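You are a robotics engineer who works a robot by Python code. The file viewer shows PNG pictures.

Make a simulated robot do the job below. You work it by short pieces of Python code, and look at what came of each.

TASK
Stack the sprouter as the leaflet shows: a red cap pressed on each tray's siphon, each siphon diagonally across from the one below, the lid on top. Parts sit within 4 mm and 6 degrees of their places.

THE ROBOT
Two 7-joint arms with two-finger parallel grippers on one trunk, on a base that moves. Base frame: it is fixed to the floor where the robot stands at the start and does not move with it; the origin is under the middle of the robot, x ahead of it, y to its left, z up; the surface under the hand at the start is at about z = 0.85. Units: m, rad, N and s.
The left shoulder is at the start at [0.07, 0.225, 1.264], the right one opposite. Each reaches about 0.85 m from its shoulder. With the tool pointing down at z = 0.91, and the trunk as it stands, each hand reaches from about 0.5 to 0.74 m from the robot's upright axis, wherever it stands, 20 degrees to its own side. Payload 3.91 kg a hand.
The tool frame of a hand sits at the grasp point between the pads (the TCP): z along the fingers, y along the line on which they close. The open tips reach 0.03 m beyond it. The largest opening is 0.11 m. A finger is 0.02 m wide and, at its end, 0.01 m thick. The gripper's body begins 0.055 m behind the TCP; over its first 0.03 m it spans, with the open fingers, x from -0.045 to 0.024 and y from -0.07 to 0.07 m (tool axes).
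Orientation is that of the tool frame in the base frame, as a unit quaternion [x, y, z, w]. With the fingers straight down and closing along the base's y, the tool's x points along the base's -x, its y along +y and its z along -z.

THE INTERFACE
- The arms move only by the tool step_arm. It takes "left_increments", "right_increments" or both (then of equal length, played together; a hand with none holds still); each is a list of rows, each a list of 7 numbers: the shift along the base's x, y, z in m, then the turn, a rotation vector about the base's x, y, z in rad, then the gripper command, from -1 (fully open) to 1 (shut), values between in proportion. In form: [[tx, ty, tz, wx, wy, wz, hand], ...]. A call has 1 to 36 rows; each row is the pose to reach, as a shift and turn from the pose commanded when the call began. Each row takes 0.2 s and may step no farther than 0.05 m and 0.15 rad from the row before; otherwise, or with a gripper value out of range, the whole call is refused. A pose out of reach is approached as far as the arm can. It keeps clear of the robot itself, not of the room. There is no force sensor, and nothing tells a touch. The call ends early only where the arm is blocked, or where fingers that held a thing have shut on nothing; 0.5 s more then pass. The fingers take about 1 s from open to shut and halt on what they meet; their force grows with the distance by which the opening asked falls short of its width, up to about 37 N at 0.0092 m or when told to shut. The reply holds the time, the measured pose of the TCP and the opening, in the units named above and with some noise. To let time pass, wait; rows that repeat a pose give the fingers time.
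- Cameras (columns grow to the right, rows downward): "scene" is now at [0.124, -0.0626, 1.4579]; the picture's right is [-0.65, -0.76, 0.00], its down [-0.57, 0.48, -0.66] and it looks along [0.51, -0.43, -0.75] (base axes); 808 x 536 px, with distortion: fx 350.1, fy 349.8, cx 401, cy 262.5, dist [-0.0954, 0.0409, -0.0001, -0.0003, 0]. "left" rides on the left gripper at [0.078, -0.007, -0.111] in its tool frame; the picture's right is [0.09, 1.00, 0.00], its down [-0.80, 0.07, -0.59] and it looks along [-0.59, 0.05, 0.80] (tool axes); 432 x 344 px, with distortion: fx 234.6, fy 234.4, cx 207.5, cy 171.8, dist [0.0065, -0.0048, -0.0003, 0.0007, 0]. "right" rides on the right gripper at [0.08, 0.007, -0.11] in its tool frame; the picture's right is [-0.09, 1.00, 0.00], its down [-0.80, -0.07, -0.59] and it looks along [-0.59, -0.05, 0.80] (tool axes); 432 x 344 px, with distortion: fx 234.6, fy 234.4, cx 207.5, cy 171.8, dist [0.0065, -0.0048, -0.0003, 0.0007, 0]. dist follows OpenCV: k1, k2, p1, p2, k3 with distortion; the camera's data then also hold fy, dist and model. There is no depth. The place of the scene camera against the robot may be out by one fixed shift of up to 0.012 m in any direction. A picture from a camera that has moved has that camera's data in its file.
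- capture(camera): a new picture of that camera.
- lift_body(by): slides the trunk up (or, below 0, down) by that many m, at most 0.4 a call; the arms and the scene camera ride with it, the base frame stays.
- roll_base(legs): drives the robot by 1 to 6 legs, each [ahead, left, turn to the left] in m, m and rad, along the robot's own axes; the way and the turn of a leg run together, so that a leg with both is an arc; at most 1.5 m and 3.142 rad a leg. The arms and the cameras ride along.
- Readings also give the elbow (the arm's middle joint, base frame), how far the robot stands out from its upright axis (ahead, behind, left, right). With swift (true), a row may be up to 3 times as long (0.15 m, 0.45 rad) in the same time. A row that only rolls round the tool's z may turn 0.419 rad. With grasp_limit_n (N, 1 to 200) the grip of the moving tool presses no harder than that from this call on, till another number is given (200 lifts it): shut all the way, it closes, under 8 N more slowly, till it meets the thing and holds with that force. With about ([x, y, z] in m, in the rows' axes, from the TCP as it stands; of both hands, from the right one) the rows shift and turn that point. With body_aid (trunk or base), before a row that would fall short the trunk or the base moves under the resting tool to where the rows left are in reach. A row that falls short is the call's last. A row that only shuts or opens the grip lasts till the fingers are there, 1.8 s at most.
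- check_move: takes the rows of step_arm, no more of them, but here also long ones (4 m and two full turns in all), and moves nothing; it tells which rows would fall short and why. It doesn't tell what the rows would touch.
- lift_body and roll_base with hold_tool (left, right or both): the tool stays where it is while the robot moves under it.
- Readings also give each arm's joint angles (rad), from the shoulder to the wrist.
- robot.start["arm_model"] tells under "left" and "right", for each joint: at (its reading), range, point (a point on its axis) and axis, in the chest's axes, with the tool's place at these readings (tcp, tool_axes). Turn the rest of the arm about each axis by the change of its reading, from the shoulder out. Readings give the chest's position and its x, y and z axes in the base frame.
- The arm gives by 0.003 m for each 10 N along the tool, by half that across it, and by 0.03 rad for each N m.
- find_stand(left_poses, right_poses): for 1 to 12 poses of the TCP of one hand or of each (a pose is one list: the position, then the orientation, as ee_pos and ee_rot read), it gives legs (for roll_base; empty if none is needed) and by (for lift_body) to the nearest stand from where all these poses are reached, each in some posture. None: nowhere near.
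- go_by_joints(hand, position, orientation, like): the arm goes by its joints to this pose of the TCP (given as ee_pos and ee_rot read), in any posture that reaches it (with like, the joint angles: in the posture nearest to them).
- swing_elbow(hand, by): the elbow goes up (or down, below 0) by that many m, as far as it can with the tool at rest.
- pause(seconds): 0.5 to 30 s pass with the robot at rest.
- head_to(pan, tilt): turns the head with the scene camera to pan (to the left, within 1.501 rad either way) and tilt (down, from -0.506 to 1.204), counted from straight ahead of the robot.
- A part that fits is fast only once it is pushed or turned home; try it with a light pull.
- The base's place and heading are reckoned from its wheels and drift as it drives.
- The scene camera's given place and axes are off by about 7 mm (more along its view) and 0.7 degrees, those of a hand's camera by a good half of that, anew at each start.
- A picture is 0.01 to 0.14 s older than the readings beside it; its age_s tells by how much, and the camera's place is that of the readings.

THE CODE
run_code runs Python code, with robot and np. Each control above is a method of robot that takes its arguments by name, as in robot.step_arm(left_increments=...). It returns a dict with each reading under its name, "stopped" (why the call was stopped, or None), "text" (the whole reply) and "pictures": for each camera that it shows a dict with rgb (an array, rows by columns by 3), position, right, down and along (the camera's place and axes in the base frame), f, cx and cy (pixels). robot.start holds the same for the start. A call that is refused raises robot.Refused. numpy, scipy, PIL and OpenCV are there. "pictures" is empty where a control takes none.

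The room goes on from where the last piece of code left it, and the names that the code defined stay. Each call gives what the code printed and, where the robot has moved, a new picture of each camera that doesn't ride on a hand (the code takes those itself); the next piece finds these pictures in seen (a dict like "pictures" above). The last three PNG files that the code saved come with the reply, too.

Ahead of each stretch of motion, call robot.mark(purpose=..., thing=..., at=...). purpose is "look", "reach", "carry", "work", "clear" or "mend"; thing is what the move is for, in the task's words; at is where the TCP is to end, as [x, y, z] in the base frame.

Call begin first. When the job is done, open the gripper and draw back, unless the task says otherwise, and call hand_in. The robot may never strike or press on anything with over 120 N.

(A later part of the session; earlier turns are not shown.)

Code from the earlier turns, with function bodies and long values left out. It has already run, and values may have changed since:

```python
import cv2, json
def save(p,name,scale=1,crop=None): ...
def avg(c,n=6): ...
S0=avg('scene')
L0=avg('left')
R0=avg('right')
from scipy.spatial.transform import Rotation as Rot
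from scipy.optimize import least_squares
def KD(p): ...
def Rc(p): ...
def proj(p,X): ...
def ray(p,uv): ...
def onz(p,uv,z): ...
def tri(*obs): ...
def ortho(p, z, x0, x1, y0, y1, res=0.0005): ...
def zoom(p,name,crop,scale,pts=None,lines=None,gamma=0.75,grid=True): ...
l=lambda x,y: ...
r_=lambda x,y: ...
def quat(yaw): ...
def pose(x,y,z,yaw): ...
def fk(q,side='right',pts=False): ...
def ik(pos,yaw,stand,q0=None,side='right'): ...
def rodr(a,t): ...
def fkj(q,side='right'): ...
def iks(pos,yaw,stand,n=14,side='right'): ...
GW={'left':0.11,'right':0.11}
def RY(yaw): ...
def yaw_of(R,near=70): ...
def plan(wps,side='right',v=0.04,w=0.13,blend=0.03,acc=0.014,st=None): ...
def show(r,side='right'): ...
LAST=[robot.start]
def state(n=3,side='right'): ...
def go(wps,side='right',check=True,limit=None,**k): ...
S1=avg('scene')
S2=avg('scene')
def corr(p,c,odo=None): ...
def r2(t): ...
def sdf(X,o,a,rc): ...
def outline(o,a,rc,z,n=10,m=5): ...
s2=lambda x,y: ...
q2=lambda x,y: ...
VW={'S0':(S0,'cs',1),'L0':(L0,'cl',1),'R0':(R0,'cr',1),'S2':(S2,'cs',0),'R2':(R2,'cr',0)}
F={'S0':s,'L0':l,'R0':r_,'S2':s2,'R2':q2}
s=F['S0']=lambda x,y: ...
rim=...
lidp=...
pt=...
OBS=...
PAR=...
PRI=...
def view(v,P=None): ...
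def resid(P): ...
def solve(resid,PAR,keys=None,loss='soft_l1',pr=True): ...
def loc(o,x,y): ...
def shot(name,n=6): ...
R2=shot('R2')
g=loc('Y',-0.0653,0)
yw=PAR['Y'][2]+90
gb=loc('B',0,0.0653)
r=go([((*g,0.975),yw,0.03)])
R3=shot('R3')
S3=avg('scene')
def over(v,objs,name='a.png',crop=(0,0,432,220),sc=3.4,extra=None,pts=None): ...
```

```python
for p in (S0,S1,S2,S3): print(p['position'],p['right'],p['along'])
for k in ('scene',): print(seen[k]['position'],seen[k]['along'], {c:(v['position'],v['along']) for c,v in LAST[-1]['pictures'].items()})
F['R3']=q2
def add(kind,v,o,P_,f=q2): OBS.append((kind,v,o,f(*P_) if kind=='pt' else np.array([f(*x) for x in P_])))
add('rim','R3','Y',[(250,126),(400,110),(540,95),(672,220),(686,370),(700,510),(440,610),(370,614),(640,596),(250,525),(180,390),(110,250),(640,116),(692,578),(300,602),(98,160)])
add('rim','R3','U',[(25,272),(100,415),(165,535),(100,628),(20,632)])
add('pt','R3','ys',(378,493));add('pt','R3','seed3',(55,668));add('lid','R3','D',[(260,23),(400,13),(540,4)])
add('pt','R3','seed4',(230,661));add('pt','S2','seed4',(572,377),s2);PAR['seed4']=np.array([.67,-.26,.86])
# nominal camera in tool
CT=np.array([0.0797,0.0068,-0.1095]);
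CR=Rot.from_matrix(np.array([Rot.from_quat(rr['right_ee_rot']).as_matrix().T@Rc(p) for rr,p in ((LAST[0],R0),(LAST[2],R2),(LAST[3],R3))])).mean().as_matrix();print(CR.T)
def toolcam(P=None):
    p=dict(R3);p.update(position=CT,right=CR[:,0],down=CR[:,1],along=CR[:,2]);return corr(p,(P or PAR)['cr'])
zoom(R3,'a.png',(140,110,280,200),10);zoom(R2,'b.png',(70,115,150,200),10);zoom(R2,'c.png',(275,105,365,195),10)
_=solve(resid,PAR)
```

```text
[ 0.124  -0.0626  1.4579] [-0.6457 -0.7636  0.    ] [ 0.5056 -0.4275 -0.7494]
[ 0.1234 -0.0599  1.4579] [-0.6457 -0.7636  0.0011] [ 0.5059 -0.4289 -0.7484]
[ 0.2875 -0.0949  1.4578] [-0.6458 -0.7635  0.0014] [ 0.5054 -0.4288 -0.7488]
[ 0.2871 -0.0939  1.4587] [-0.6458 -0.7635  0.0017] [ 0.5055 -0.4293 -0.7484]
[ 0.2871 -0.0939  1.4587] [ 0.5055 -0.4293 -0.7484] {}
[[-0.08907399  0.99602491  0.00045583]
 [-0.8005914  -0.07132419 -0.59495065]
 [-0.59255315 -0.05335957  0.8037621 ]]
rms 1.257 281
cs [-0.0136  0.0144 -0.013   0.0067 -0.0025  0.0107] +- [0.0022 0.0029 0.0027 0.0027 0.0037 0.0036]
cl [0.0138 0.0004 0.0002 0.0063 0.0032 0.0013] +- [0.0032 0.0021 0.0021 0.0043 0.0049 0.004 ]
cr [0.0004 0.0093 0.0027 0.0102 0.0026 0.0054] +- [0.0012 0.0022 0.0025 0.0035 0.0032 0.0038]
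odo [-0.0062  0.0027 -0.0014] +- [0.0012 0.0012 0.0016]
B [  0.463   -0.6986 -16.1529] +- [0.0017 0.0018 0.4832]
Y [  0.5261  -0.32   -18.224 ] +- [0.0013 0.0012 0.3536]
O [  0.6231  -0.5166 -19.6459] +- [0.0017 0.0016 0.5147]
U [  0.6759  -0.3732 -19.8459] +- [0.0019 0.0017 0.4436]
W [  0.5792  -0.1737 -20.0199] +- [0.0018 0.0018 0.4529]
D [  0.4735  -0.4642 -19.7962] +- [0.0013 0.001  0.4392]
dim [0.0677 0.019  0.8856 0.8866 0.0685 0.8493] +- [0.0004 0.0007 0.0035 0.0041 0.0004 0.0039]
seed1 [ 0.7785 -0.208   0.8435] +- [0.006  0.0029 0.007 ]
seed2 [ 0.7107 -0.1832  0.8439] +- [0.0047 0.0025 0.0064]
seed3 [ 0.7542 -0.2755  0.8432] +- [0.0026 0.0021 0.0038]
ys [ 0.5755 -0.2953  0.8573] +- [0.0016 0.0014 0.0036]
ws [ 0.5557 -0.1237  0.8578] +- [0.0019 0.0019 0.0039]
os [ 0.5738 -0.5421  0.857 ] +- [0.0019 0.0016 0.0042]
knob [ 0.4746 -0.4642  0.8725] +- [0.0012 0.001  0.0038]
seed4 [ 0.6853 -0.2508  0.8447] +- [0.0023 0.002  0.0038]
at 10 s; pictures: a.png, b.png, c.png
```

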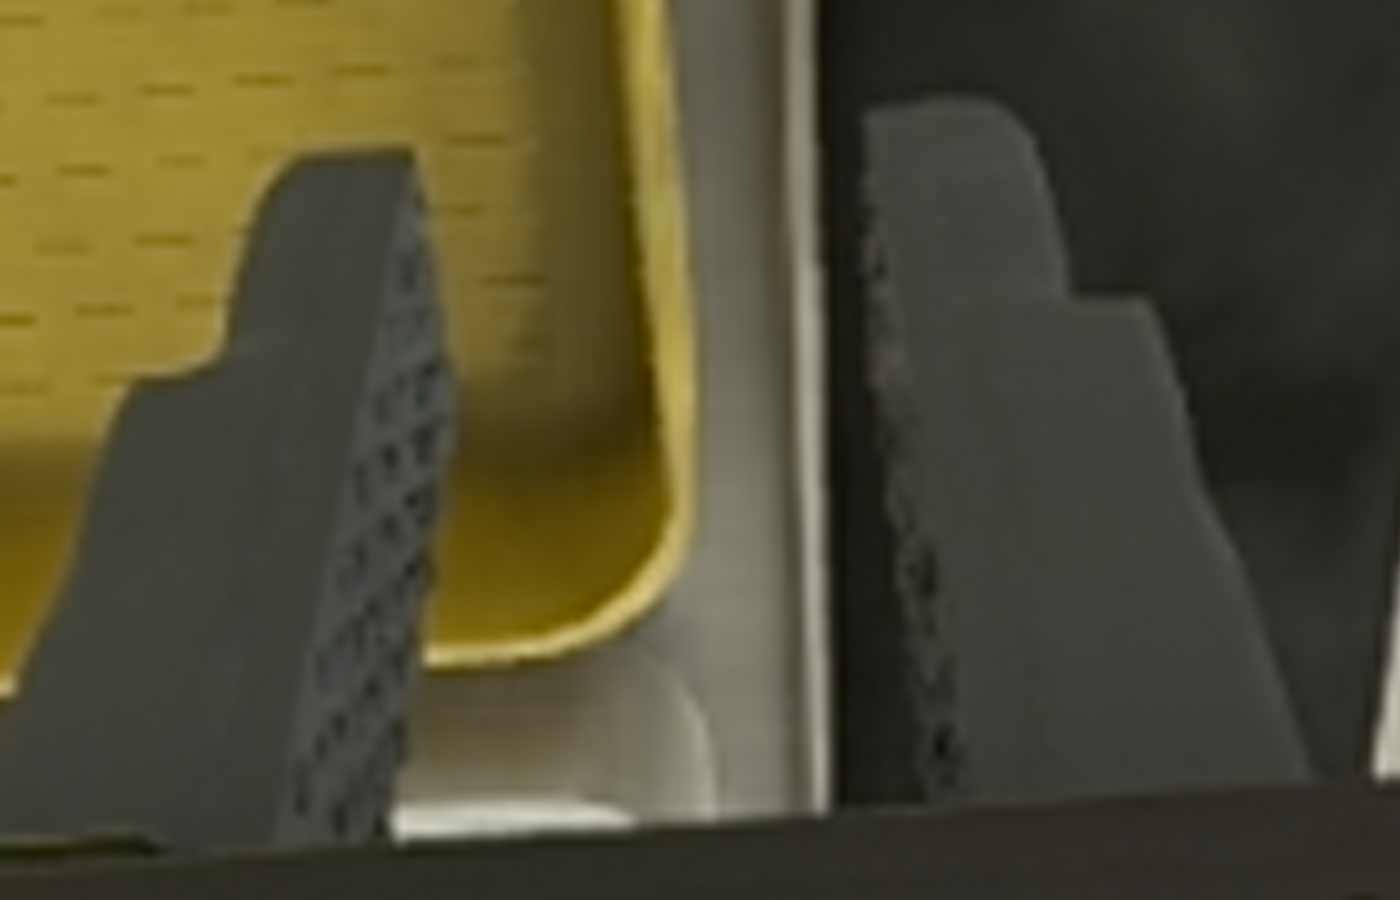

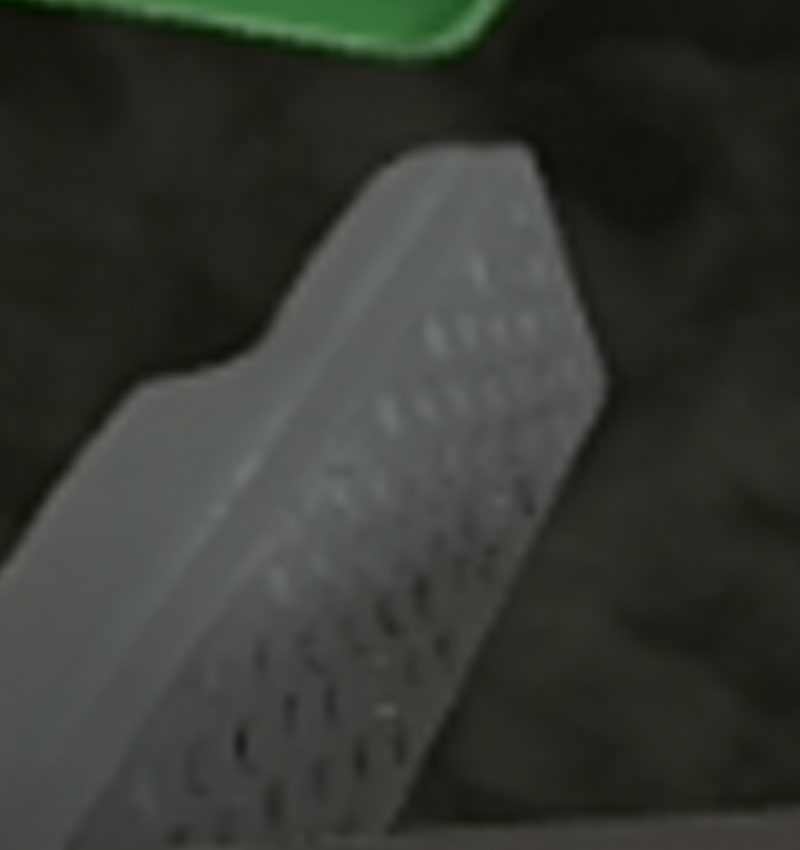

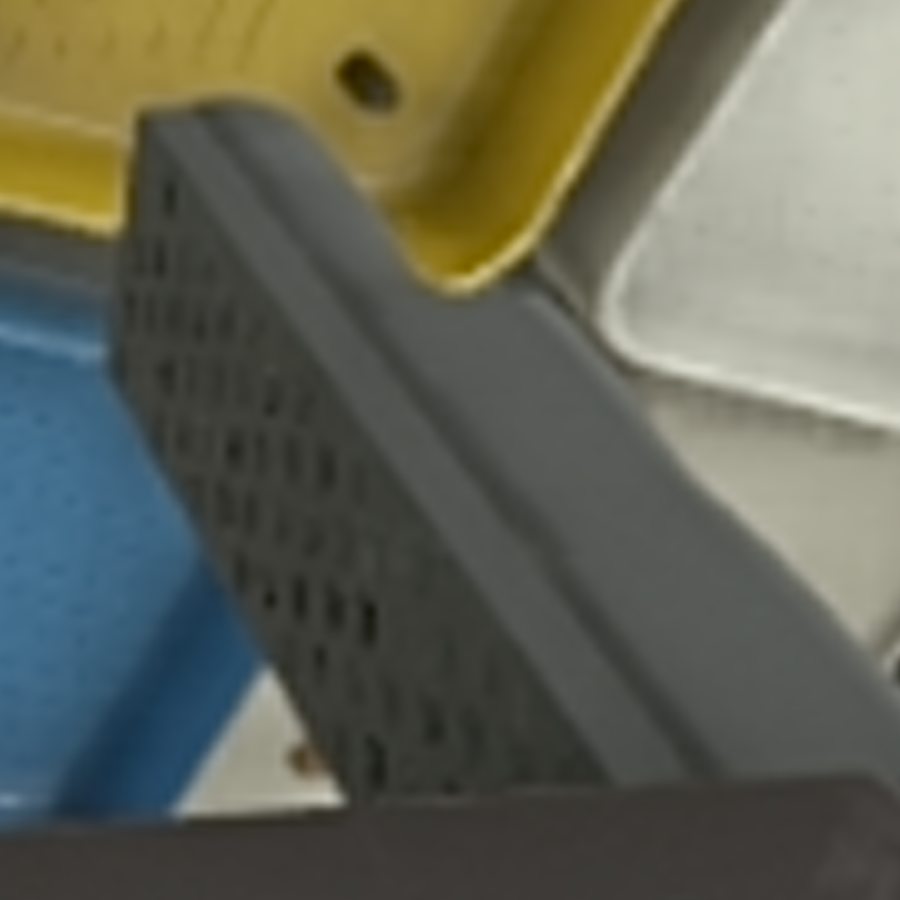

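```python
FT=[(.0287,-1,1,(181.5,124.7)),(.0287,-1,-1,(185.7,150.5)),(.0287,1,1,(226.6,120.8)),(.11,-1,1,(123.2,129.3)),(.11,-1,-1,(130.9,153.5)),(.11,1,1,(288.8,116.0)),(.11,1,-1,(285.8,142.2))]
FE=[(.11,-1,-1,(108.7,197.6)),(.11,1,-1,(310,185.5)),(.0287,-1,-1,(179,193))]
PAR['fin']=np.array([.01,.03,0.])
def rfin(P):
    hw,zt,e=P['fin'];c=toolcam(P);o=[(P['fin']-[.01,.03,0])/[.0005,.0007,.0005]]
    for w,sy,sx,uv in FT:o.append((proj(c,[sx*hw,sy*(w/2+e),zt])[0]-uv)/0.35)
    for w,sy,sx,uv in FE:
        A,B=proj(c,[[sx*hw,sy*(w/2+e),zt],[sx*hw,sy*(w/2+e),-.015]]);d=(B-A)/np.linalg.norm(B-A);o.append([((uv-A)@[d[1],-d[0]])/0.35])
    return np.concatenate(o)
res2=lambda P:np.r_[resid(P),rfin(P)]
S=solve(res2,PAR,loss='linear');print(rfin(PAR).round(1))
i=21
for kind,v,o,uv in OBS:
    n=len(uv);print(kind,v,o,S.fun[i:i+n].round(1));i+=n
```

```text
rms 1.275 301
cs [-0.011   0.0127 -0.012   0.008  -0.0001  0.0084] +- [0.0015 0.0015 0.0013 0.0018 0.0022 0.0015]
cl [ 0.0075 -0.0015 -0.003   0.006   0.0052  0.0017] +- [0.0016 0.0016 0.0014 0.0028 0.0031 0.0027]
cr [ 0.0026  0.0061 -0.0009  0.0027 -0.0048  0.0017] +- [0.0002 0.0005 0.0007 0.0013 0.0013 0.0012]
odo [-0.0047  0.0028 -0.0019] +- [0.0007 0.0007 0.0011]
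B [  0.4602  -0.6975 -16.2572] +- [0.0008 0.0008 0.2795]
Y [  0.5233  -0.3234 -18.2382] +- [0.0004 0.0004 0.1887]
O [  0.62    -0.5186 -19.8084] +- [0.0008 0.0005 0.3663]
U [  0.6719  -0.3758 -20.0031] +- [0.0009 0.0006 0.3122]
W [  0.5759  -0.1783 -20.0757] +- [0.0007 0.0008 0.2869]
D [  0.471   -0.4659 -19.9214] +- [0.0006 0.0004 0.2683]
dim [0.0671 0.019  0.8906 0.8944 0.068  0.8561] +- [0.0002 0.0005 0.0011 0.0016 0.0002 0.0015]
seed1 [ 0.7734 -0.2122  0.849 ] +- [0.0051 0.0018 0.0056]
seed2 [ 0.7062 -0.1876  0.8494] +- [0.004  0.0015 0.0051]
seed3 [ 0.7494 -0.2794  0.8498] +- [0.0013 0.0008 0.0014]
ys [ 0.5723 -0.2989  0.8628] +- [0.0007 0.0006 0.0013]
ws [ 0.553  -0.1289  0.8621] +- [0.0008 0.0009 0.0015]
os [ 0.5701 -0.5428  0.8644] +- [0.0012 0.0009 0.0023]
knob [ 0.4717 -0.4656  0.8795] +- [0.0007 0.0005 0.0016]
seed4 [ 0.6815 -0.2549  0.851 ] +- [0.0013 0.0009 0.0016]
fin [0.0097 0.0304 0.0004] +- [0.0001 0.0007 0.0001]
[-0.6  0.6  0.9  0.8 -0.1  1.1 -2.3 -1.   0.2 -2.6  1.3 -1.   1.7  0.9 -1.7  0.4 -1.3  0.2  0.6 -1.8]
rim S2 B [ 1.6  1.1  0.1  1.1 -1.4  0.3  5.   2.7  1.8 -0.2]
rim R2 B [ 0.7  1.9  1.6 -2.1 -2.2 -0.3  1.7  1.1 -0.6  2.4 -0.6]
rim S0 B [-1.  -1.3  1.5  0.2  0.7 -0.4  1.3  0.6]
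rim R0 B [-3.  -1.8  0.3  1.3 -1.  -1.8  1.1]
rim S2 Y [ 0.8  1.2  1.7  0.7 -0.7  1.  -0.4  0.2  0.7]
rim R2 Y [-0.1  0.5 -2.3 -0.6  0.4 -1.4 -2.7 -2.2 -1.2]
rim S0 Y [ 1.4  0.4  0.3  0.  -0.3  0.4 -2.4  0.2]
rim L0 Y [-0.6 -2.2 -1.3  0.1  0.6 -1.2 -1.6 -0.2]
rim S2 O [ 2.   1.6  1.7  2.  -0.4  0.2  0.3  0.5]
rim R2 O [ 0.9  1.3  1.2  2.  -0.2  1.  -0.2 -1. ]
rim S0 O [ 1.4  1.8  1.7  0.6  4.   0.8  0.  -0.1]
rim S2 U [ 1.1  1.7 -0.3  1.5 -1.   0.4 -0.   0.1]
rim S0 U [ 0.5  0.8  0.2 -0.2  3.3  2.8 -0.3 -0.1]
rim R2 U [ 0.4  1.4  0.1 -0.7]
rim S2 W [ 1.7  0.   4.   0.8 -0.6  0.1  1.4  0.5]
rim S0 W [ 0.8 -1.3  0.9 -0.  -0.3  1.1 -0.1 -0.2]
rim L0 W [ 1.1  0.1  1.3 -1.7 -0.2  0.3  0.3 -0. ]
rim R2 W [-0.8  1.2  0.3  3.  -0.8  1.3 -1.9  0.8]
lid S2 D [-0.2  0.   3.1  1.8 -2.   0.9 -0.7  1.1]
lid R2 D [ 1.7 -0.  -1.7 -1.7  1.1  1.3 -1.8 -0.8]
lid S0 D [-0.4 -0.8  0.1 -1.8 -0.5  1.1  2.7  2. ]
lid R0 D [ 0.6 -0.8  1.5  1.2 -0.3  0.4 -0.8 -0.8]
pt S0 seed1 [-0.1 -0.4]
pt L0 seed1 [ 0.5 -0.6]
pt S2 seed1 [ 0.2 -0.3]
pt S0 seed2 [-0.2 -0.2]
pt L0 seed2 [ 0.5 -0.3]
pt S2 seed2 [ 0.4 -0.3]
pt S0 seed3 [-0.1 -1. ]
pt L0 seed3 [-1.1 -0.4]
pt S2 seed3 [-0.5 -1.5]
pt R2 seed3 [0.7 2.4]
pt S0 ys [0.4 0.4]
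pt L0 ys [0.2 1.4]
pt R0 ys [ 0.4 -0.3]
pt S2 ys [ 1.1 -0.1]
pt R2 ys [0.4 1.4]
pt S0 ws [0.9 2.2]
pt L0 ws [0.4 0.1]
pt S2 ws [ 1.2 -0.6]
pt R2 ws [0.8 2.1]
pt S2 os [0.2 0.2]
pt R2 os [0.  0.2]
pt S0 knob [0.2 0.3]
pt R0 knob [-0.2  0.3]
pt S2 knob [-0.7 -0.6]
pt R2 knob [ 0.  -0.6]
rim R3 Y [-0.5 -0.3 -0.1 -1.8 -2.6 -2.8  0.  -0.6  0.1 -3.  -2.2 -2.8  0.4 -0.4 -0.9 -0.7]
rim R3 U [ 0.5 -1.  -1.2  0.   0.4]
pt R3 ys [ 0.7 -0.5]
pt R3 seed3 [ 1.9 -1.3]
lid R3 D [-0.9 -0.8 -0.2]
pt R3 seed4 [ 1.1 -0.4]
pt S2 seed4 [-0.4 -2. ]
at 10 s; pictures: none, as the robot has not moved
```

```python
def tool_of(p):
    R=Rc(p)@CR.T;return p['position']-R@CT,Rot.from_matrix(R)
def state(n=1,side='right'):
    p=robot.capture(camera='right')['pictures']['right'];return (*tool_of(p),LAST[-1])
HIST=[]
def now():
    p,R,r=state();y=yaw_of(R);print('tool',p.round(4),'yaw %.2f'%y,'tilt',(R*RY(y).inv()).as_rotvec().round(4)[:2])
    HIST.append(np.r_[R.inv().apply(r['right_ee_pos']-p),(R.inv()*Rot.from_quat(r['right_ee_rot'])).as_rotvec()]);return p,R
def grip(w,limit=None):
    kw={'grasp_limit_n':limit} if limit else {}
    r=robot.step_arm(right_increments=[[0,0,0,0,0,0,float(np.clip(1-w/0.055,-1,1))]],**kw);GW['right']=w;LAST.append(r);show(r);return r
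def shot(name,n=6):
    p=avg('right',n);tp,tR=tool_of(p);p['tp']=tp;p['tR']=tR.as_matrix();p['w']=LAST[-1]['right_gripper_width'];VW[name]=(p,'cr',0);now();return p
g=loc('Y',-0.0668,0);yw=PAR['Y'][2]+90
r=go([((*g,0.93),yw,0.024),((*g,0.898),yw,0.02)],acc=0.01)
R4=shot('R4');over('R4','YWU');zoom(R4,'b.png',(0,0,432,220),3.4)
```

```text
6 rows; check: every row is in reach
t 11.3 pos [0.46, -0.3021, 0.8996] yaw 71.45 tilt [-0.0028  0.0005] w 0.0188 q [-0.881, 2.278, 0.257, 2.363, -0.738, -0.159, 1.459] chest [0.1667, -0.034, 1.2645] stop None
tool [ 0.4608 -0.3022  0.8994] yaw 71.63 tilt [-0.0042  0.0011]
at 11 s; pictures: scene, a.png, b.png
```

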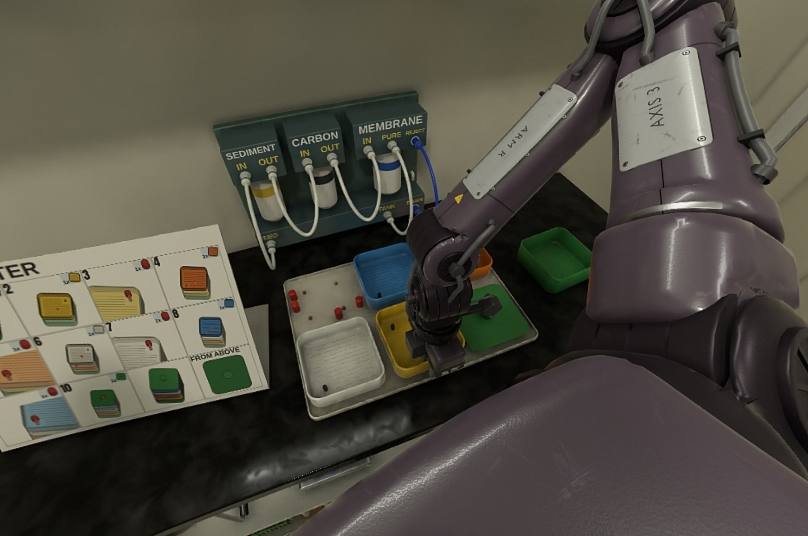

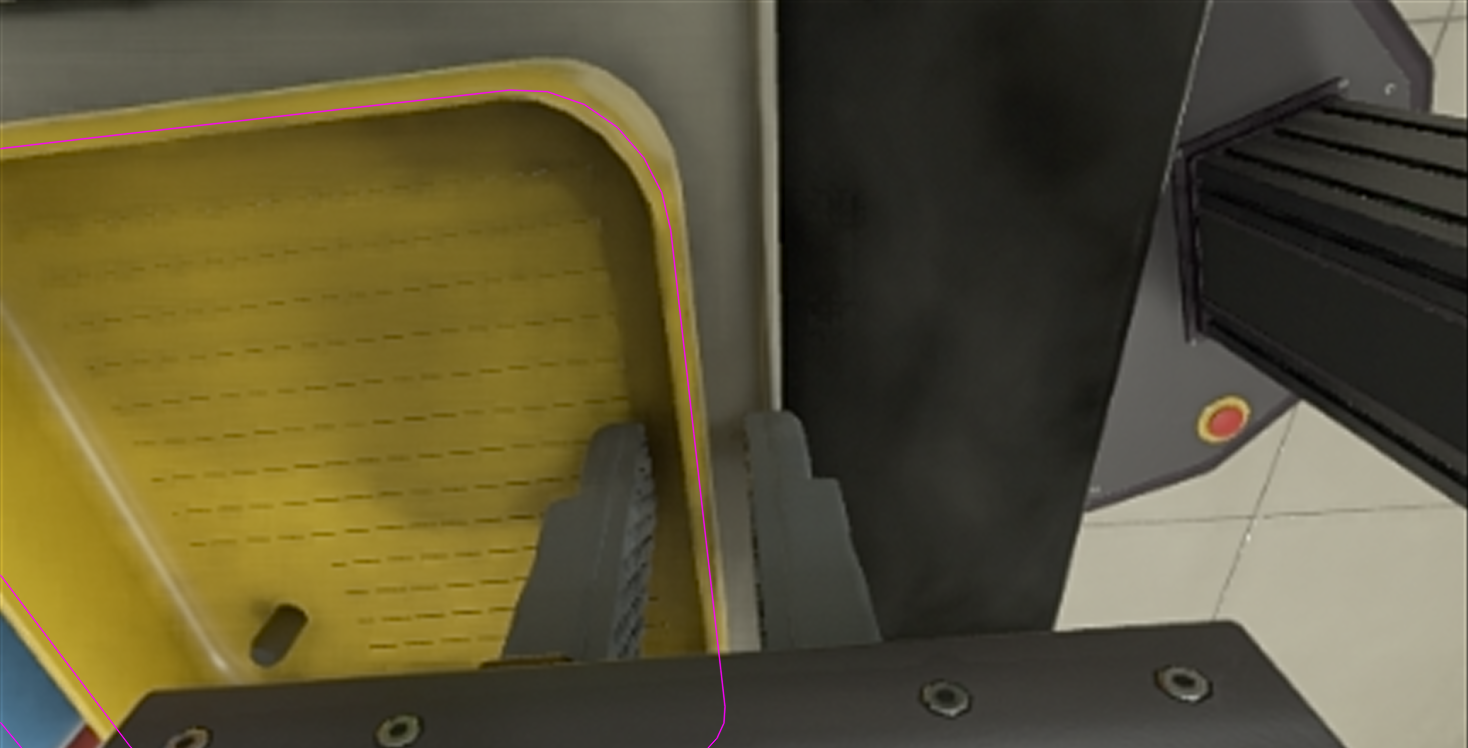

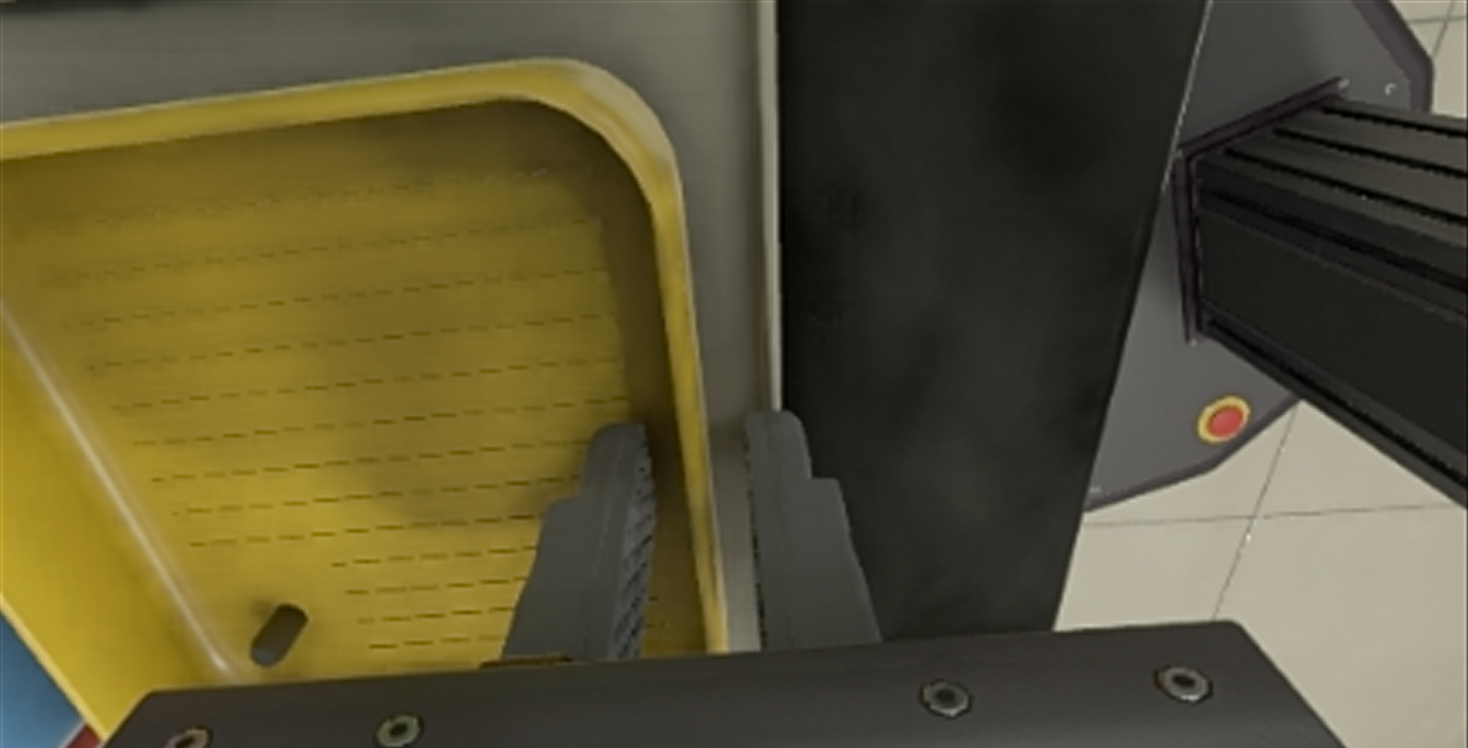

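```python
from scipy.ndimage import map_coordinates, gaussian_filter, gaussian_filter1d
def gmask(w):
    c=toolcam();m=np.zeros((344,432),np.uint8)
    for sy in(-1,1):
        for z0,z1,th in((0.031,0.0,0.012),(0.008,-0.06,0.021)):
            X=[[x,sy*(w/2+y),z] for x in(-.011,.011) for y in(0,th) for z in(z0,z1)]
            cv2.fillConvexPoly(m,cv2.convexHull(proj(c,X).round().astype(np.int32)),1)
    cv2.fillConvexPoly(m,np.array([[38,200],[372,180],[432,250],[432,344],[0,344],[0,260]],np.int32),1)
    return cv2.dilate(m,np.ones((7,7),np.uint8))
def edges(p,X,T,rad=3,mask=None,thr=3,both=False):
    """find the image edge next to model points X with tangents T"""
    im=np.asarray(p['rgb'],float);Y=im@[.299,.587,.114];ch=[Y,(im[...,2]-Y)*0.25,(im[...,0]-Y)*0.25]
    d=(X-p['position']);ok=(d/np.linalg.norm(d,axis=1,keepdims=True))@p['along']>0.5
    uv=proj(p,X);t=proj(p,X+T*1e-3)-uv;t/=np.linalg.norm(t,axis=1,keepdims=True);n=t[:,::-1]*[1,-1];out=[];idx=[]
    ss=np.arange(-rad-2,rad+2.01,0.1)
    for i in range(len(X)):
        u,v=uv[i]
        if not ok[i] or u<3 or v<3 or u>Y.shape[1]-4 or v>Y.shape[0]-4 or(mask is not None and mask[int(v),int(u)]):continue
        G=uv[i]+ss[:,None,None]*n[i]+np.arange(-1.5,1.6,.5)[None,:,None]*t[i]
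        g=np.sqrt(sum(gaussian_filter1d(map_coordinates(c,[G[...,1],G[...,0]],order=1,mode='nearest').mean(1),5,order=1)**2 for c in ch))[20:-20]*10
        j=g.argmax()
        if 0<j<len(g)-1 and g[j]>thr: out.append(uv[i]+ss[j+20]*n[i]);idx.append(i)
    return (np.array(out).reshape(-1,2),np.array(idx,int)) if both else np.array(out).reshape(-1,2)
def ring(o,a,rc,z,n=14,m=4):
    X=outline(o,a,rc,z,n,m)[:-1];N=(outline(o,a+.001,rc+.001,z,n,m)[:-1]-X)/.001;return X,N,np.cross([0,0,1],N)
PAR['th']=np.array([0.002])
EO={}
def zof(P,o): return P['z'+o][0] if 'z'+o in P else P['dim'][5] if o=='D' else P['dim'][3] if o=='B' else P['dim'][2]
def find(v,o,rad=2.5,mask=None,sel=None):
    p=view(v);a,rc,zt,zb,al,zl=PAR['dim'];h=PAR['th'][0]/2
    if mask is None and VW[v][1]=='cr': mask=gmask(p.get('w',0.11))
    res=[]
    for sg in((1,) if o=='D' else (1,-1)):
        X,N,T=ring(PAR[o],al if o=='D' else a+sg*h,rc+sg*h,zof(PAR,o));out=((p['position']-X)*N).sum(1)
        k=(out*sg<-0.003)
        if sel is not None:k&=sel(X,N)
        e=edges(p,X[k],T[k],rad,mask) if k.any() else np.zeros((0,2));res.append(np.c_[e,np.full(len(e),sg)])
    EO[v,o]=np.concatenate(res)
def redge(P,keys=None,vs=None):
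    out=[];a,rc,zt,zb,al,zl=P['dim'];h=P['th'][0]/2
    for (v,o) in keys or EO:
        E=EO[v,o]
        if not len(E):continue
        p=vs[v] if vs else view(v,P);X=onz(p,E[:,:2],zof(P,o))
        d=sdf(X,P[o],al,rc+h) if o=='D' else sdf(X,P[o],a,rc)-E[:,2]*h
        out.append(d/((X-p['position'])@p['along'])*p['f']/0.4)
    return np.concatenate(out)
def res3(P):
    vs={v:view(v,P) for v in VW};out=[P[k]/PRI[k] for k in PRI]
    for kind,v,o,uv in OBS:
        if kind=='pt': out.append((proj(vs[v],P[o])[0]-uv)/0.35)
    return np.concatenate(out+[rfin(P),redge(P,None,vs)])
PRI['cr']=PRI['cl']=np.array([.004]*3+[.007]*3);PRI['cs']=np.array([.01]*3+[.012]*3)
add('pt','R4','ys',(279,635))
add('rim','R4','Y',[(20,625),(90,715),(100,139),(300,116),(480,95),(665,260),(690,470),(712,640)])
_=solve(res2,PAR,[k for k in PAR if k!='th'],pr=False)
pairs=[('S2',o) for o in 'BYOUWD']+[('R2',o) for o in 'BYOUWD']+[('R3','Y'),('R3','U'),('R4','Y'),('R0','B'),('R0','Y'),('R0','D')]+[('S0',o) for o in 'YOUWD']+[('L0',o) for o in 'Y']
for it in range(2):
    for v,o in pairs: find(v,o,2.5 if VW[v][1]=='cr' and it==0 else 1.5)
    S=solve(res3,PAR,loss='cauchy',pr=it==1)
print(rfin(PAR).round(1))
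for k in EO: e=redge(PAR,[k]);print(k,len(e),np.median(np.abs(e)).round(2),end='; ')
def overe(v,name='a.png',crop=(0,0,432,220),sc=3.4,extra=[]):
    p=view(v);a,rc=PAR['dim'][:2];h=PAR['th'][0]/2;os_=[o for vv,o in EO if vv==v]
    L=[outline(PAR[o],a+sg*h,rc+sg*h,zof(PAR,o)) for o in os_ for sg in(1,-1)]+extra
    L=[x[((x-p['position'])/np.linalg.norm(x-p['position'],axis=1,keepdims=True))@p['along']>0.4] for x in L]
    zoom(p,name,crop,sc,lines=[proj(p,x) for x in L if len(x)],pts=np.concatenate([EO[v,o][:,:2] for o in os_]) if os_ else None)
overe('R4');overe('R3','b.png');overe('R2','c.png')
```

```text
rms 1.18 1354
cs [-0.0028  0.0134 -0.0088  0.0169 -0.0009  0.0208] +- [0.001  0.0012 0.001  0.001  0.0018 0.0017]
cl [-0.0011 -0.0041 -0.0044 -0.0022 -0.0012  0.0057] +- [0.0023 0.0028 0.0018 0.0042 0.0044 0.0038]
cr [ 0.004   0.0066 -0.0069  0.0011 -0.015   0.0104] +- [0.0002 0.0005 0.001  0.0009 0.0017 0.0017]
odo [-0.003   0.0061 -0.0043] +- [0.0004 0.0005 0.0007]
B [  0.4552  -0.6994 -16.5779] +- [0.0009 0.0005 0.1938]
Y [  0.5211  -0.328  -18.7853] +- [0.0003 0.0005 0.1551]
O [  0.6165  -0.5225 -20.728 ] +- [0.0006 0.0006 0.2217]
U [  0.6694  -0.3828 -20.9303] +- [0.0005 0.0008 0.2085]
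W [  0.5746  -0.1851 -20.5213] +- [0.0005 0.0007 0.2112]
D [  0.4684  -0.467  -20.5728] +- [0.0005 0.0003 0.2351]
dim [0.0665 0.02   0.8981 0.8995 0.0676 0.8635] +- [0.0001 0.0002 0.0012 0.0014 0.0002 0.0015]
seed1 [ 0.7674 -0.2207  0.8618] +- [0.005  0.0019 0.0054]
seed2 [ 0.7015 -0.1959  0.8615] +- [0.0039 0.0015 0.0049]
seed3 [ 0.7446 -0.2872  0.8601] +- [0.0013 0.0011 0.0016]
ys [ 0.569  -0.3039  0.8735] +- [0.0007 0.0007 0.0014]
ws [ 0.5515 -0.1366  0.8722] +- [0.0008 0.0009 0.0016]
os [ 0.5647 -0.5443  0.8745] +- [0.0012 0.001  0.0023]
knob [ 0.4669 -0.4665  0.8894] +- [0.0009 0.0006 0.0018]
seed4 [ 0.6775 -0.2625  0.8609] +- [0.0011 0.001  0.0017]
fin [0.0103 0.03   0.0018] +- [0.0003 0.0007 0.0002]
th [0.0029] +- [0.0002]
[ 0.5  0.1  3.6 -2.4  1.9 -0.6  0.7  2.9  0.1  0.8  4.5  3.5  5.6 -0.6 -3.2 -0.  -1.2 -6.9  2.2  0.4]
('S2', 'B') 70 0.34; ('S2', 'Y') 68 0.34; ('S2', 'O') 71 0.95; ('S2', 'U') 66 0.32; ('S2', 'W') 61 0.38; ('S2', 'D') 29 0.35; ('R2', 'B') 71 0.25; ('R2', 'Y') 53 1.21; ('R2', 'O') 71 0.31; ('R2', 'U') 27 0.95; ('R2', 'W') 48 0.58; ('R2', 'D') 55 0.3; ('R3', 'Y') 62 0.47; ('R3', 'U') 24 0.53; ('R4', 'Y') 28 0.39; ('R0', 'B') 27 0.33; ('R0', 'Y') 21 0.77; ('R0', 'D') 36 0.34; ('S0', 'Y') 71 0.54; ('S0', 'O') 71 0.68; ('S0', 'U') 61 0.66; ('S0', 'W') 68 0.44; ('S0', 'D') 22 1.19; ('L0', 'Y') 72 0.43;
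at 11 s; pictures: a.png, b.png, c.png
```

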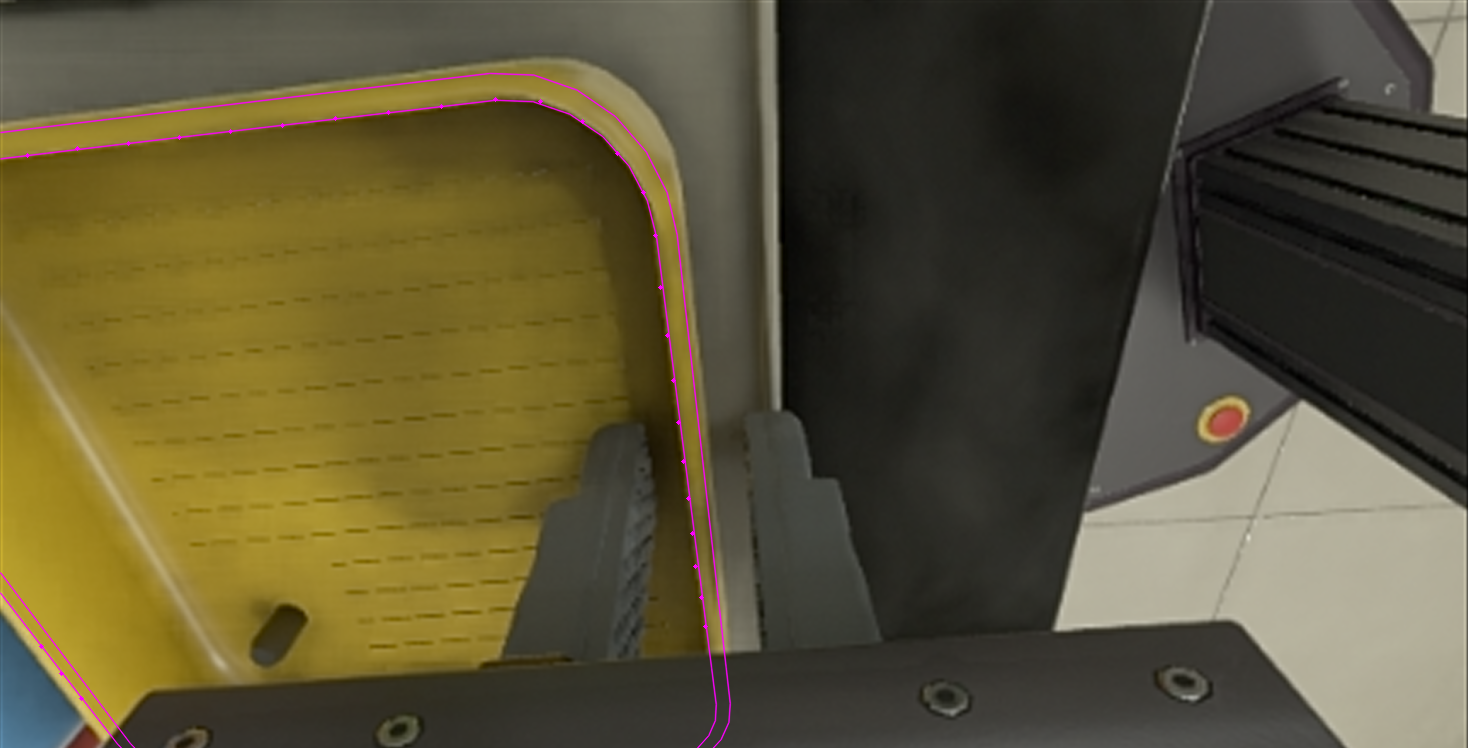

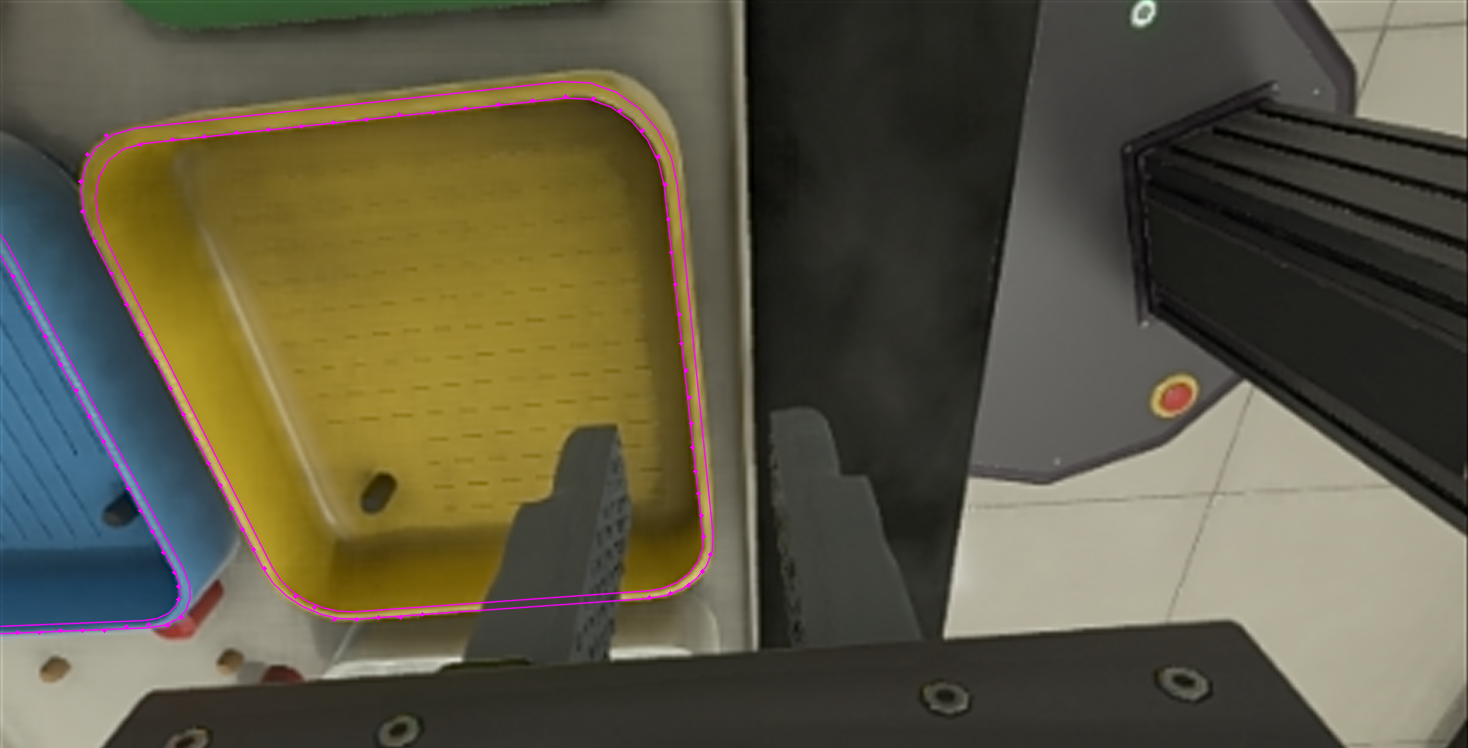

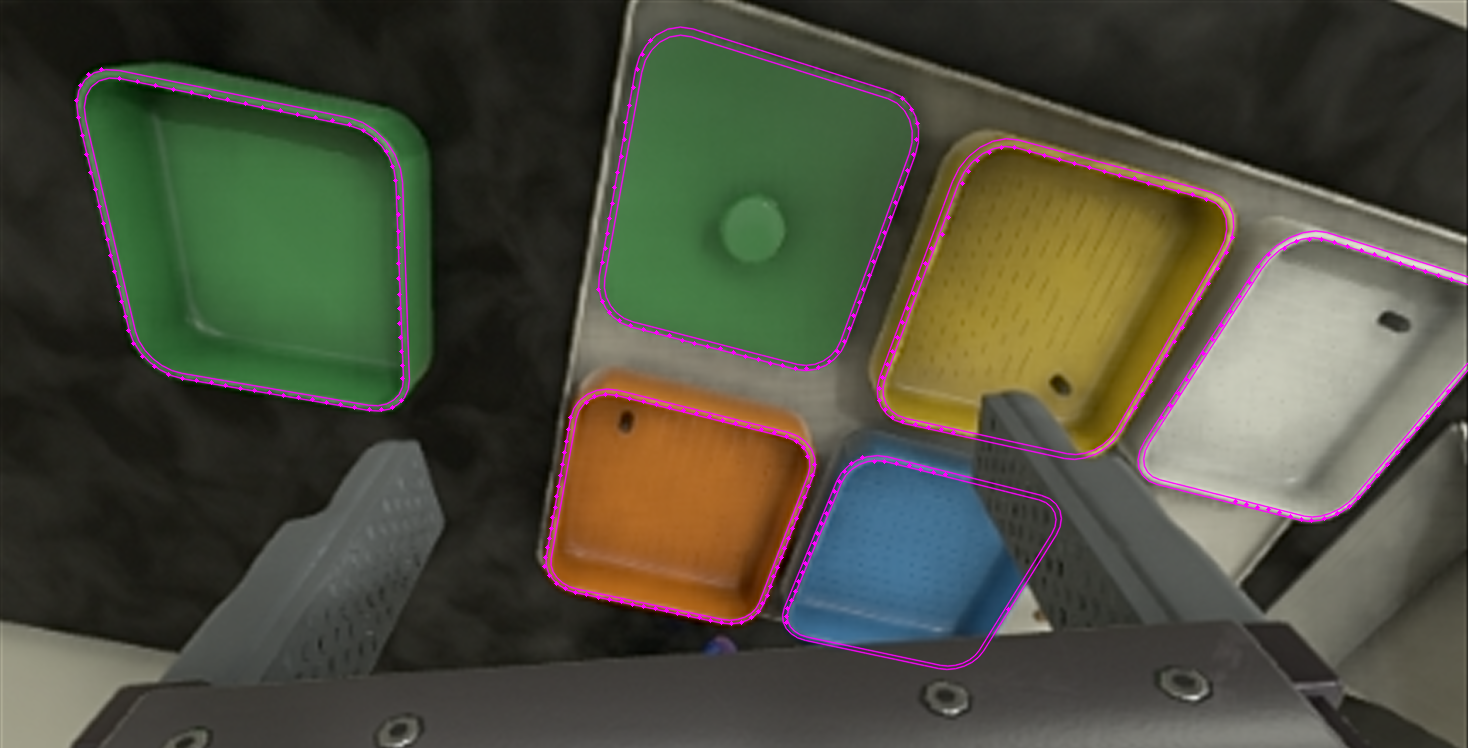

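```python
def rob(r): return np.sign(r)*np.sqrt(2.25*np.log1p(r*r/2.25))
def view(v,P=None):
    P=P or PAR;p,c,o=VW[v];q=corr(p,P[c]+(P['d'+v] if 'd'+v in P else 0),P['odo'] if o else None)
    if 'k'+c in P: k=P['k'+c];q.update(f=p['f']*(1+k[0]),fy=p['fy']*(1+k[0]),cx=p['cx']+k[1],cy=p['cy']+k[2])
    return q
def toolcam(P=None):
    P=P or PAR;p=dict(R3);p.update(position=CT,right=CR[:,0],down=CR[:,1],along=CR[:,2]);q=corr(p,P['cr'])
    if 'kcr' in P: k=P['kcr'];q.update(f=p['f']*(1+k[0]),fy=p['fy']*(1+k[0]),cx=p['cx']+k[1],cy=p['cy']+k[2])
    return q
def res3(P):
    vs={v:view(v,P) for v in VW};out=[P[k]/PRI[k] for k in PRI]
    for kind,v,o,uv in OBS:
        if kind=='pt': out.append(rob((proj(vs[v],P[o])[0]-uv)/0.35))
    return np.concatenate(out+[rfin(P),0.5*rob(redge(P,None,vs))])
E=EO['R4','Y'];E=E[E[:,2]<0];zoom(R4,'a.png',(0,160,70,230),12)
EO['R4','Y']=np.r_[E,[[*q2(3,604),1],[*q2(50,669),1],[*q2(95,730),1]]*3]
for c in('cr','cs'): PAR['k'+c]=np.zeros(3);PRI['k'+c]=np.array([.01,2,2])
S=solve(res3,PAR,loss='linear');print(S.cost,rfin(PAR).round(1))
for v in('R0','R2','R3','R4'): PAR['d'+v]=np.zeros(6);PRI['d'+v]=np.array([.0006]*3+[.002]*3)
S=solve(res3,PAR,loss='linear');print(S.cost,rfin(PAR).round(1))
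```

```text
rms 0.459 1366
cs [ 0.0005  0.0154 -0.009   0.0114 -0.003   0.0098] +- [0.0017 0.0014 0.0042 0.0046 0.0032 0.0015]
cl [ 0.0027 -0.0043 -0.003   0.0029  0.0032 -0.0017] +- [0.0022 0.0022 0.0017 0.0035 0.0041 0.0033]
cr [ 0.0021  0.0058 -0.0028  0.0072 -0.0081 -0.0001] +- [0.0003 0.0005 0.001  0.0027 0.0016 0.0013]
odo [-0.0035  0.0032 -0.0036] +- [0.0008 0.0007 0.001 ]
B [  0.4597  -0.6972 -15.73  ] +- [0.0007 0.0011 0.2836]
Y [  0.5212  -0.3256 -18.0755] +- [0.0005 0.0004 0.1658]
O [  0.6191  -0.5188 -19.9016] +- [0.0009 0.0007 0.3142]
U [  0.6697  -0.3782 -19.8778] +- [0.0011 0.0005 0.2984]
W [  0.5726  -0.1825 -19.745 ] +- [0.0008 0.0009 0.2899]
D [  0.4701  -0.4655 -19.715 ] +- [0.0006 0.0004 0.3487]
dim [0.0664 0.0202 0.8964 0.8992 0.0677 0.8624] +- [0.0003 0.0004 0.0011 0.0015 0.0003 0.0015]
seed1 [ 0.7663 -0.2158  0.8591] +- [0.0052 0.0018 0.0055]
seed2 [ 0.7004 -0.1919  0.8587] +- [0.004  0.0015 0.0049]
seed3 [ 0.7428 -0.2816  0.8586] +- [0.0016 0.0008 0.0015]
ys [ 0.5685 -0.3012  0.8718] +- [0.0008 0.0005 0.0012]
ws [ 0.5492 -0.1342  0.8708] +- [0.0008 0.0011 0.0014]
os [ 0.5677 -0.5413  0.873 ] +- [0.0012 0.0011 0.0023]
knob [ 0.4693 -0.4652  0.8877] +- [0.0008 0.0005 0.0016]
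seed4 [ 0.6756 -0.2577  0.8594] +- [0.0015 0.0008 0.0016]
fin [0.0098 0.0301 0.0009] +- [0.0001 0.0007 0.0001]
th [0.0031] +- [0.0003]
kcr [-0.0018 -1.5259 -2.2448] +- [0.0027 0.5145 0.8183]
kcs [0.0016 2.6772 1.6064] +- [0.0052 1.3582 1.6446]
143.95510174935347 [-0.3  0.2  1.8 -0.2  0.2 -0.2 -2.3  0.4  0.4 -1.4  1.1 -0.2  1.3  0.3 -1.  -0.2 -0.8 -1.   1.5 -0.6]
rms 0.421 1390
cs [ 0.0005  0.0163 -0.0097  0.011  -0.0068  0.0093] +- [0.0019 0.0016 0.0044 0.0046 0.0035 0.0019]
cl [ 0.0029 -0.0044 -0.0023  0.003   0.0031 -0.0011] +- [0.0023 0.0023 0.0018 0.0035 0.0042 0.0034]
cr [ 0.002   0.0061 -0.003   0.0066 -0.0062 -0.0015] +- [0.0004 0.0006 0.001  0.0034 0.0022 0.0015]
odo [-0.0039  0.0017 -0.0012] +- [0.001  0.0009 0.0012]
B [  0.4616  -0.6973 -15.6147] +- [0.001  0.0015 0.2902]
Y [  0.5217  -0.3257 -17.8995] +- [0.0007 0.0006 0.1739]
O [  0.6201  -0.5182 -19.7583] +- [0.0011 0.0009 0.3176]
U [  0.6704  -0.378  -19.7873] +- [0.0013 0.0007 0.2974]
W [  0.5728  -0.1824 -19.5899] +- [0.001  0.0011 0.2991]
D [  0.4713  -0.4654 -19.5816] +- [0.0008 0.0006 0.3414]
dim [0.0663 0.02   0.8959 0.8973 0.0675 0.8613] +- [0.0003 0.0003 0.0014 0.0018 0.0004 0.0017]
seed1 [ 0.7669 -0.2156  0.8582] +- [0.0053 0.002  0.0056]
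seed2 [ 0.7009 -0.1917  0.8578] +- [0.0041 0.0017 0.005 ]
seed3 [ 0.7432 -0.2813  0.8581] +- [0.0019 0.001  0.0018]
ys [ 0.569  -0.301   0.8708] +- [0.0009 0.0008 0.0015]
ws [ 0.5493 -0.1342  0.8703] +- [0.001  0.0014 0.0017]
os [ 0.5687 -0.5407  0.8725] +- [0.0014 0.0013 0.0025]
knob [ 0.4702 -0.465   0.8869] +- [0.0009 0.0007 0.0018]
seed4 [ 0.676  -0.2577  0.8588] +- [0.0017 0.0011 0.0019]
fin [0.0098 0.0301 0.0008] +- [0.0001 0.0007 0.0002]
th [0.003] +- [0.0003]
kcr [ 0.0017 -1.2266 -1.5392] +- [0.0037 0.5893 0.9037]
kcs [0.0054 1.5578 2.0452] +- [0.0054 1.391  1.6657]
dR0 [ 0.0001 -0.     -0.0002  0.0001 -0.0001  0.0018] +- [0.0006 0.0005 0.0005 0.0015 0.0015 0.0016]
dR2 [ 0.0002  0.0002  0.0004 -0.0018  0.0009 -0.0004] +- [0.0005 0.0005 0.0005 0.0015 0.0014 0.0014]
dR3 [-0.0003 -0.     -0.0003  0.0003 -0.0007 -0.0005] +- [0.0005 0.0005 0.0004 0.0017 0.0016 0.0016]
dR4 [ 0.0003 -0.0002 -0.      0.0008  0.0003  0.0004] +- [0.0005 0.0005 0.0005 0.0019 0.0018 0.0019]
123.39067967094027 [-0.4  0.2  1.7  0.2  0.   0.1 -2.4  0.6  0.5 -1.4  0.7 -0.4  1.   0.7 -0.7 -0.  -0.5 -0.6  1.5 -0.9]
at 11 s; pictures: a.png
```

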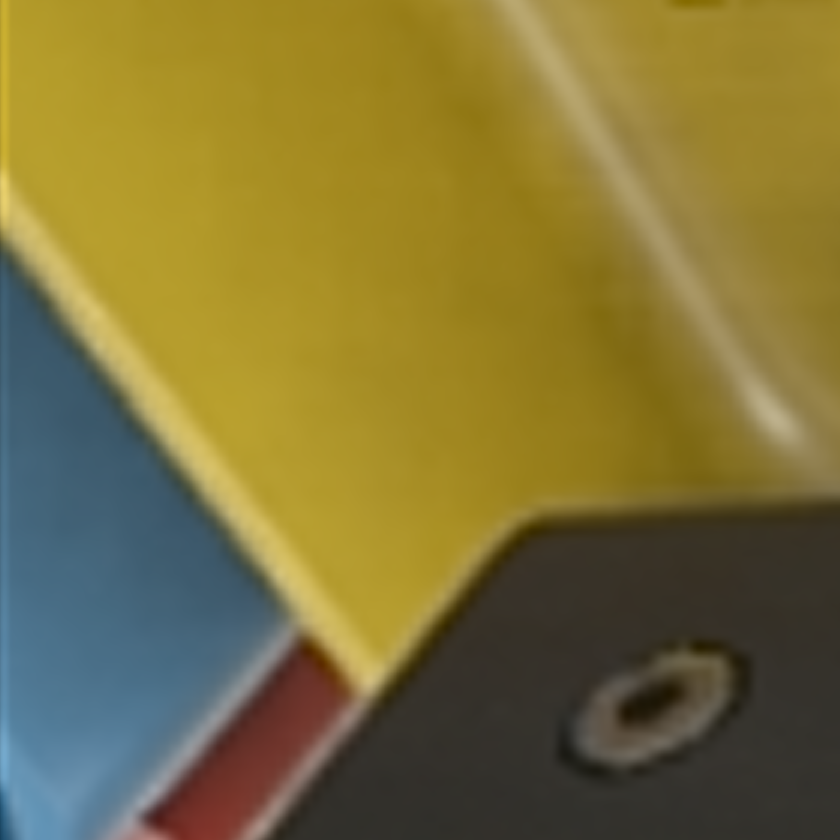

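```python
EO['R4','Y']=np.r_[E,[[10/12,160+252/12,1],[150/12,160+437/12,1],[280/12,160+607/12,1]]*3]
PRI['kcr']=PRI['kcs']=np.array([.003,.7,.7])
S=solve(res3,PAR,loss='linear',pr=False);print({k:PAR[k].round(4) for k in('B','Y','dim','cr','th')})
r=grip(0.0);R5=shot('R5');over('R5','Y')
```

```text
{'B': array([  0.4613,  -0.6968, -15.6722]), 'Y': array([  0.5213,  -0.3258, -17.9296]), 'dim': array([0.0661, 0.0199, 0.8968, 0.8978, 0.0674, 0.8619]), 'cr': array([ 0.0021,  0.0064, -0.003 ,  0.0044, -0.0047, -0.0011]), 'th': array([0.003])}
t 11.9 pos [0.4605, -0.3018, 0.9001] yaw 71.45 tilt [-0.0023  0.0032] w 0.0025 q [-0.88, 2.278, 0.255, 2.361, -0.738, -0.155, 1.457] chest [0.1667, -0.034, 1.2645] stop None
tool [ 0.4599 -0.3037  0.8994] yaw 71.60 tilt [-0.0051  0.0019]
at 12 s; pictures: scene, a.png
```

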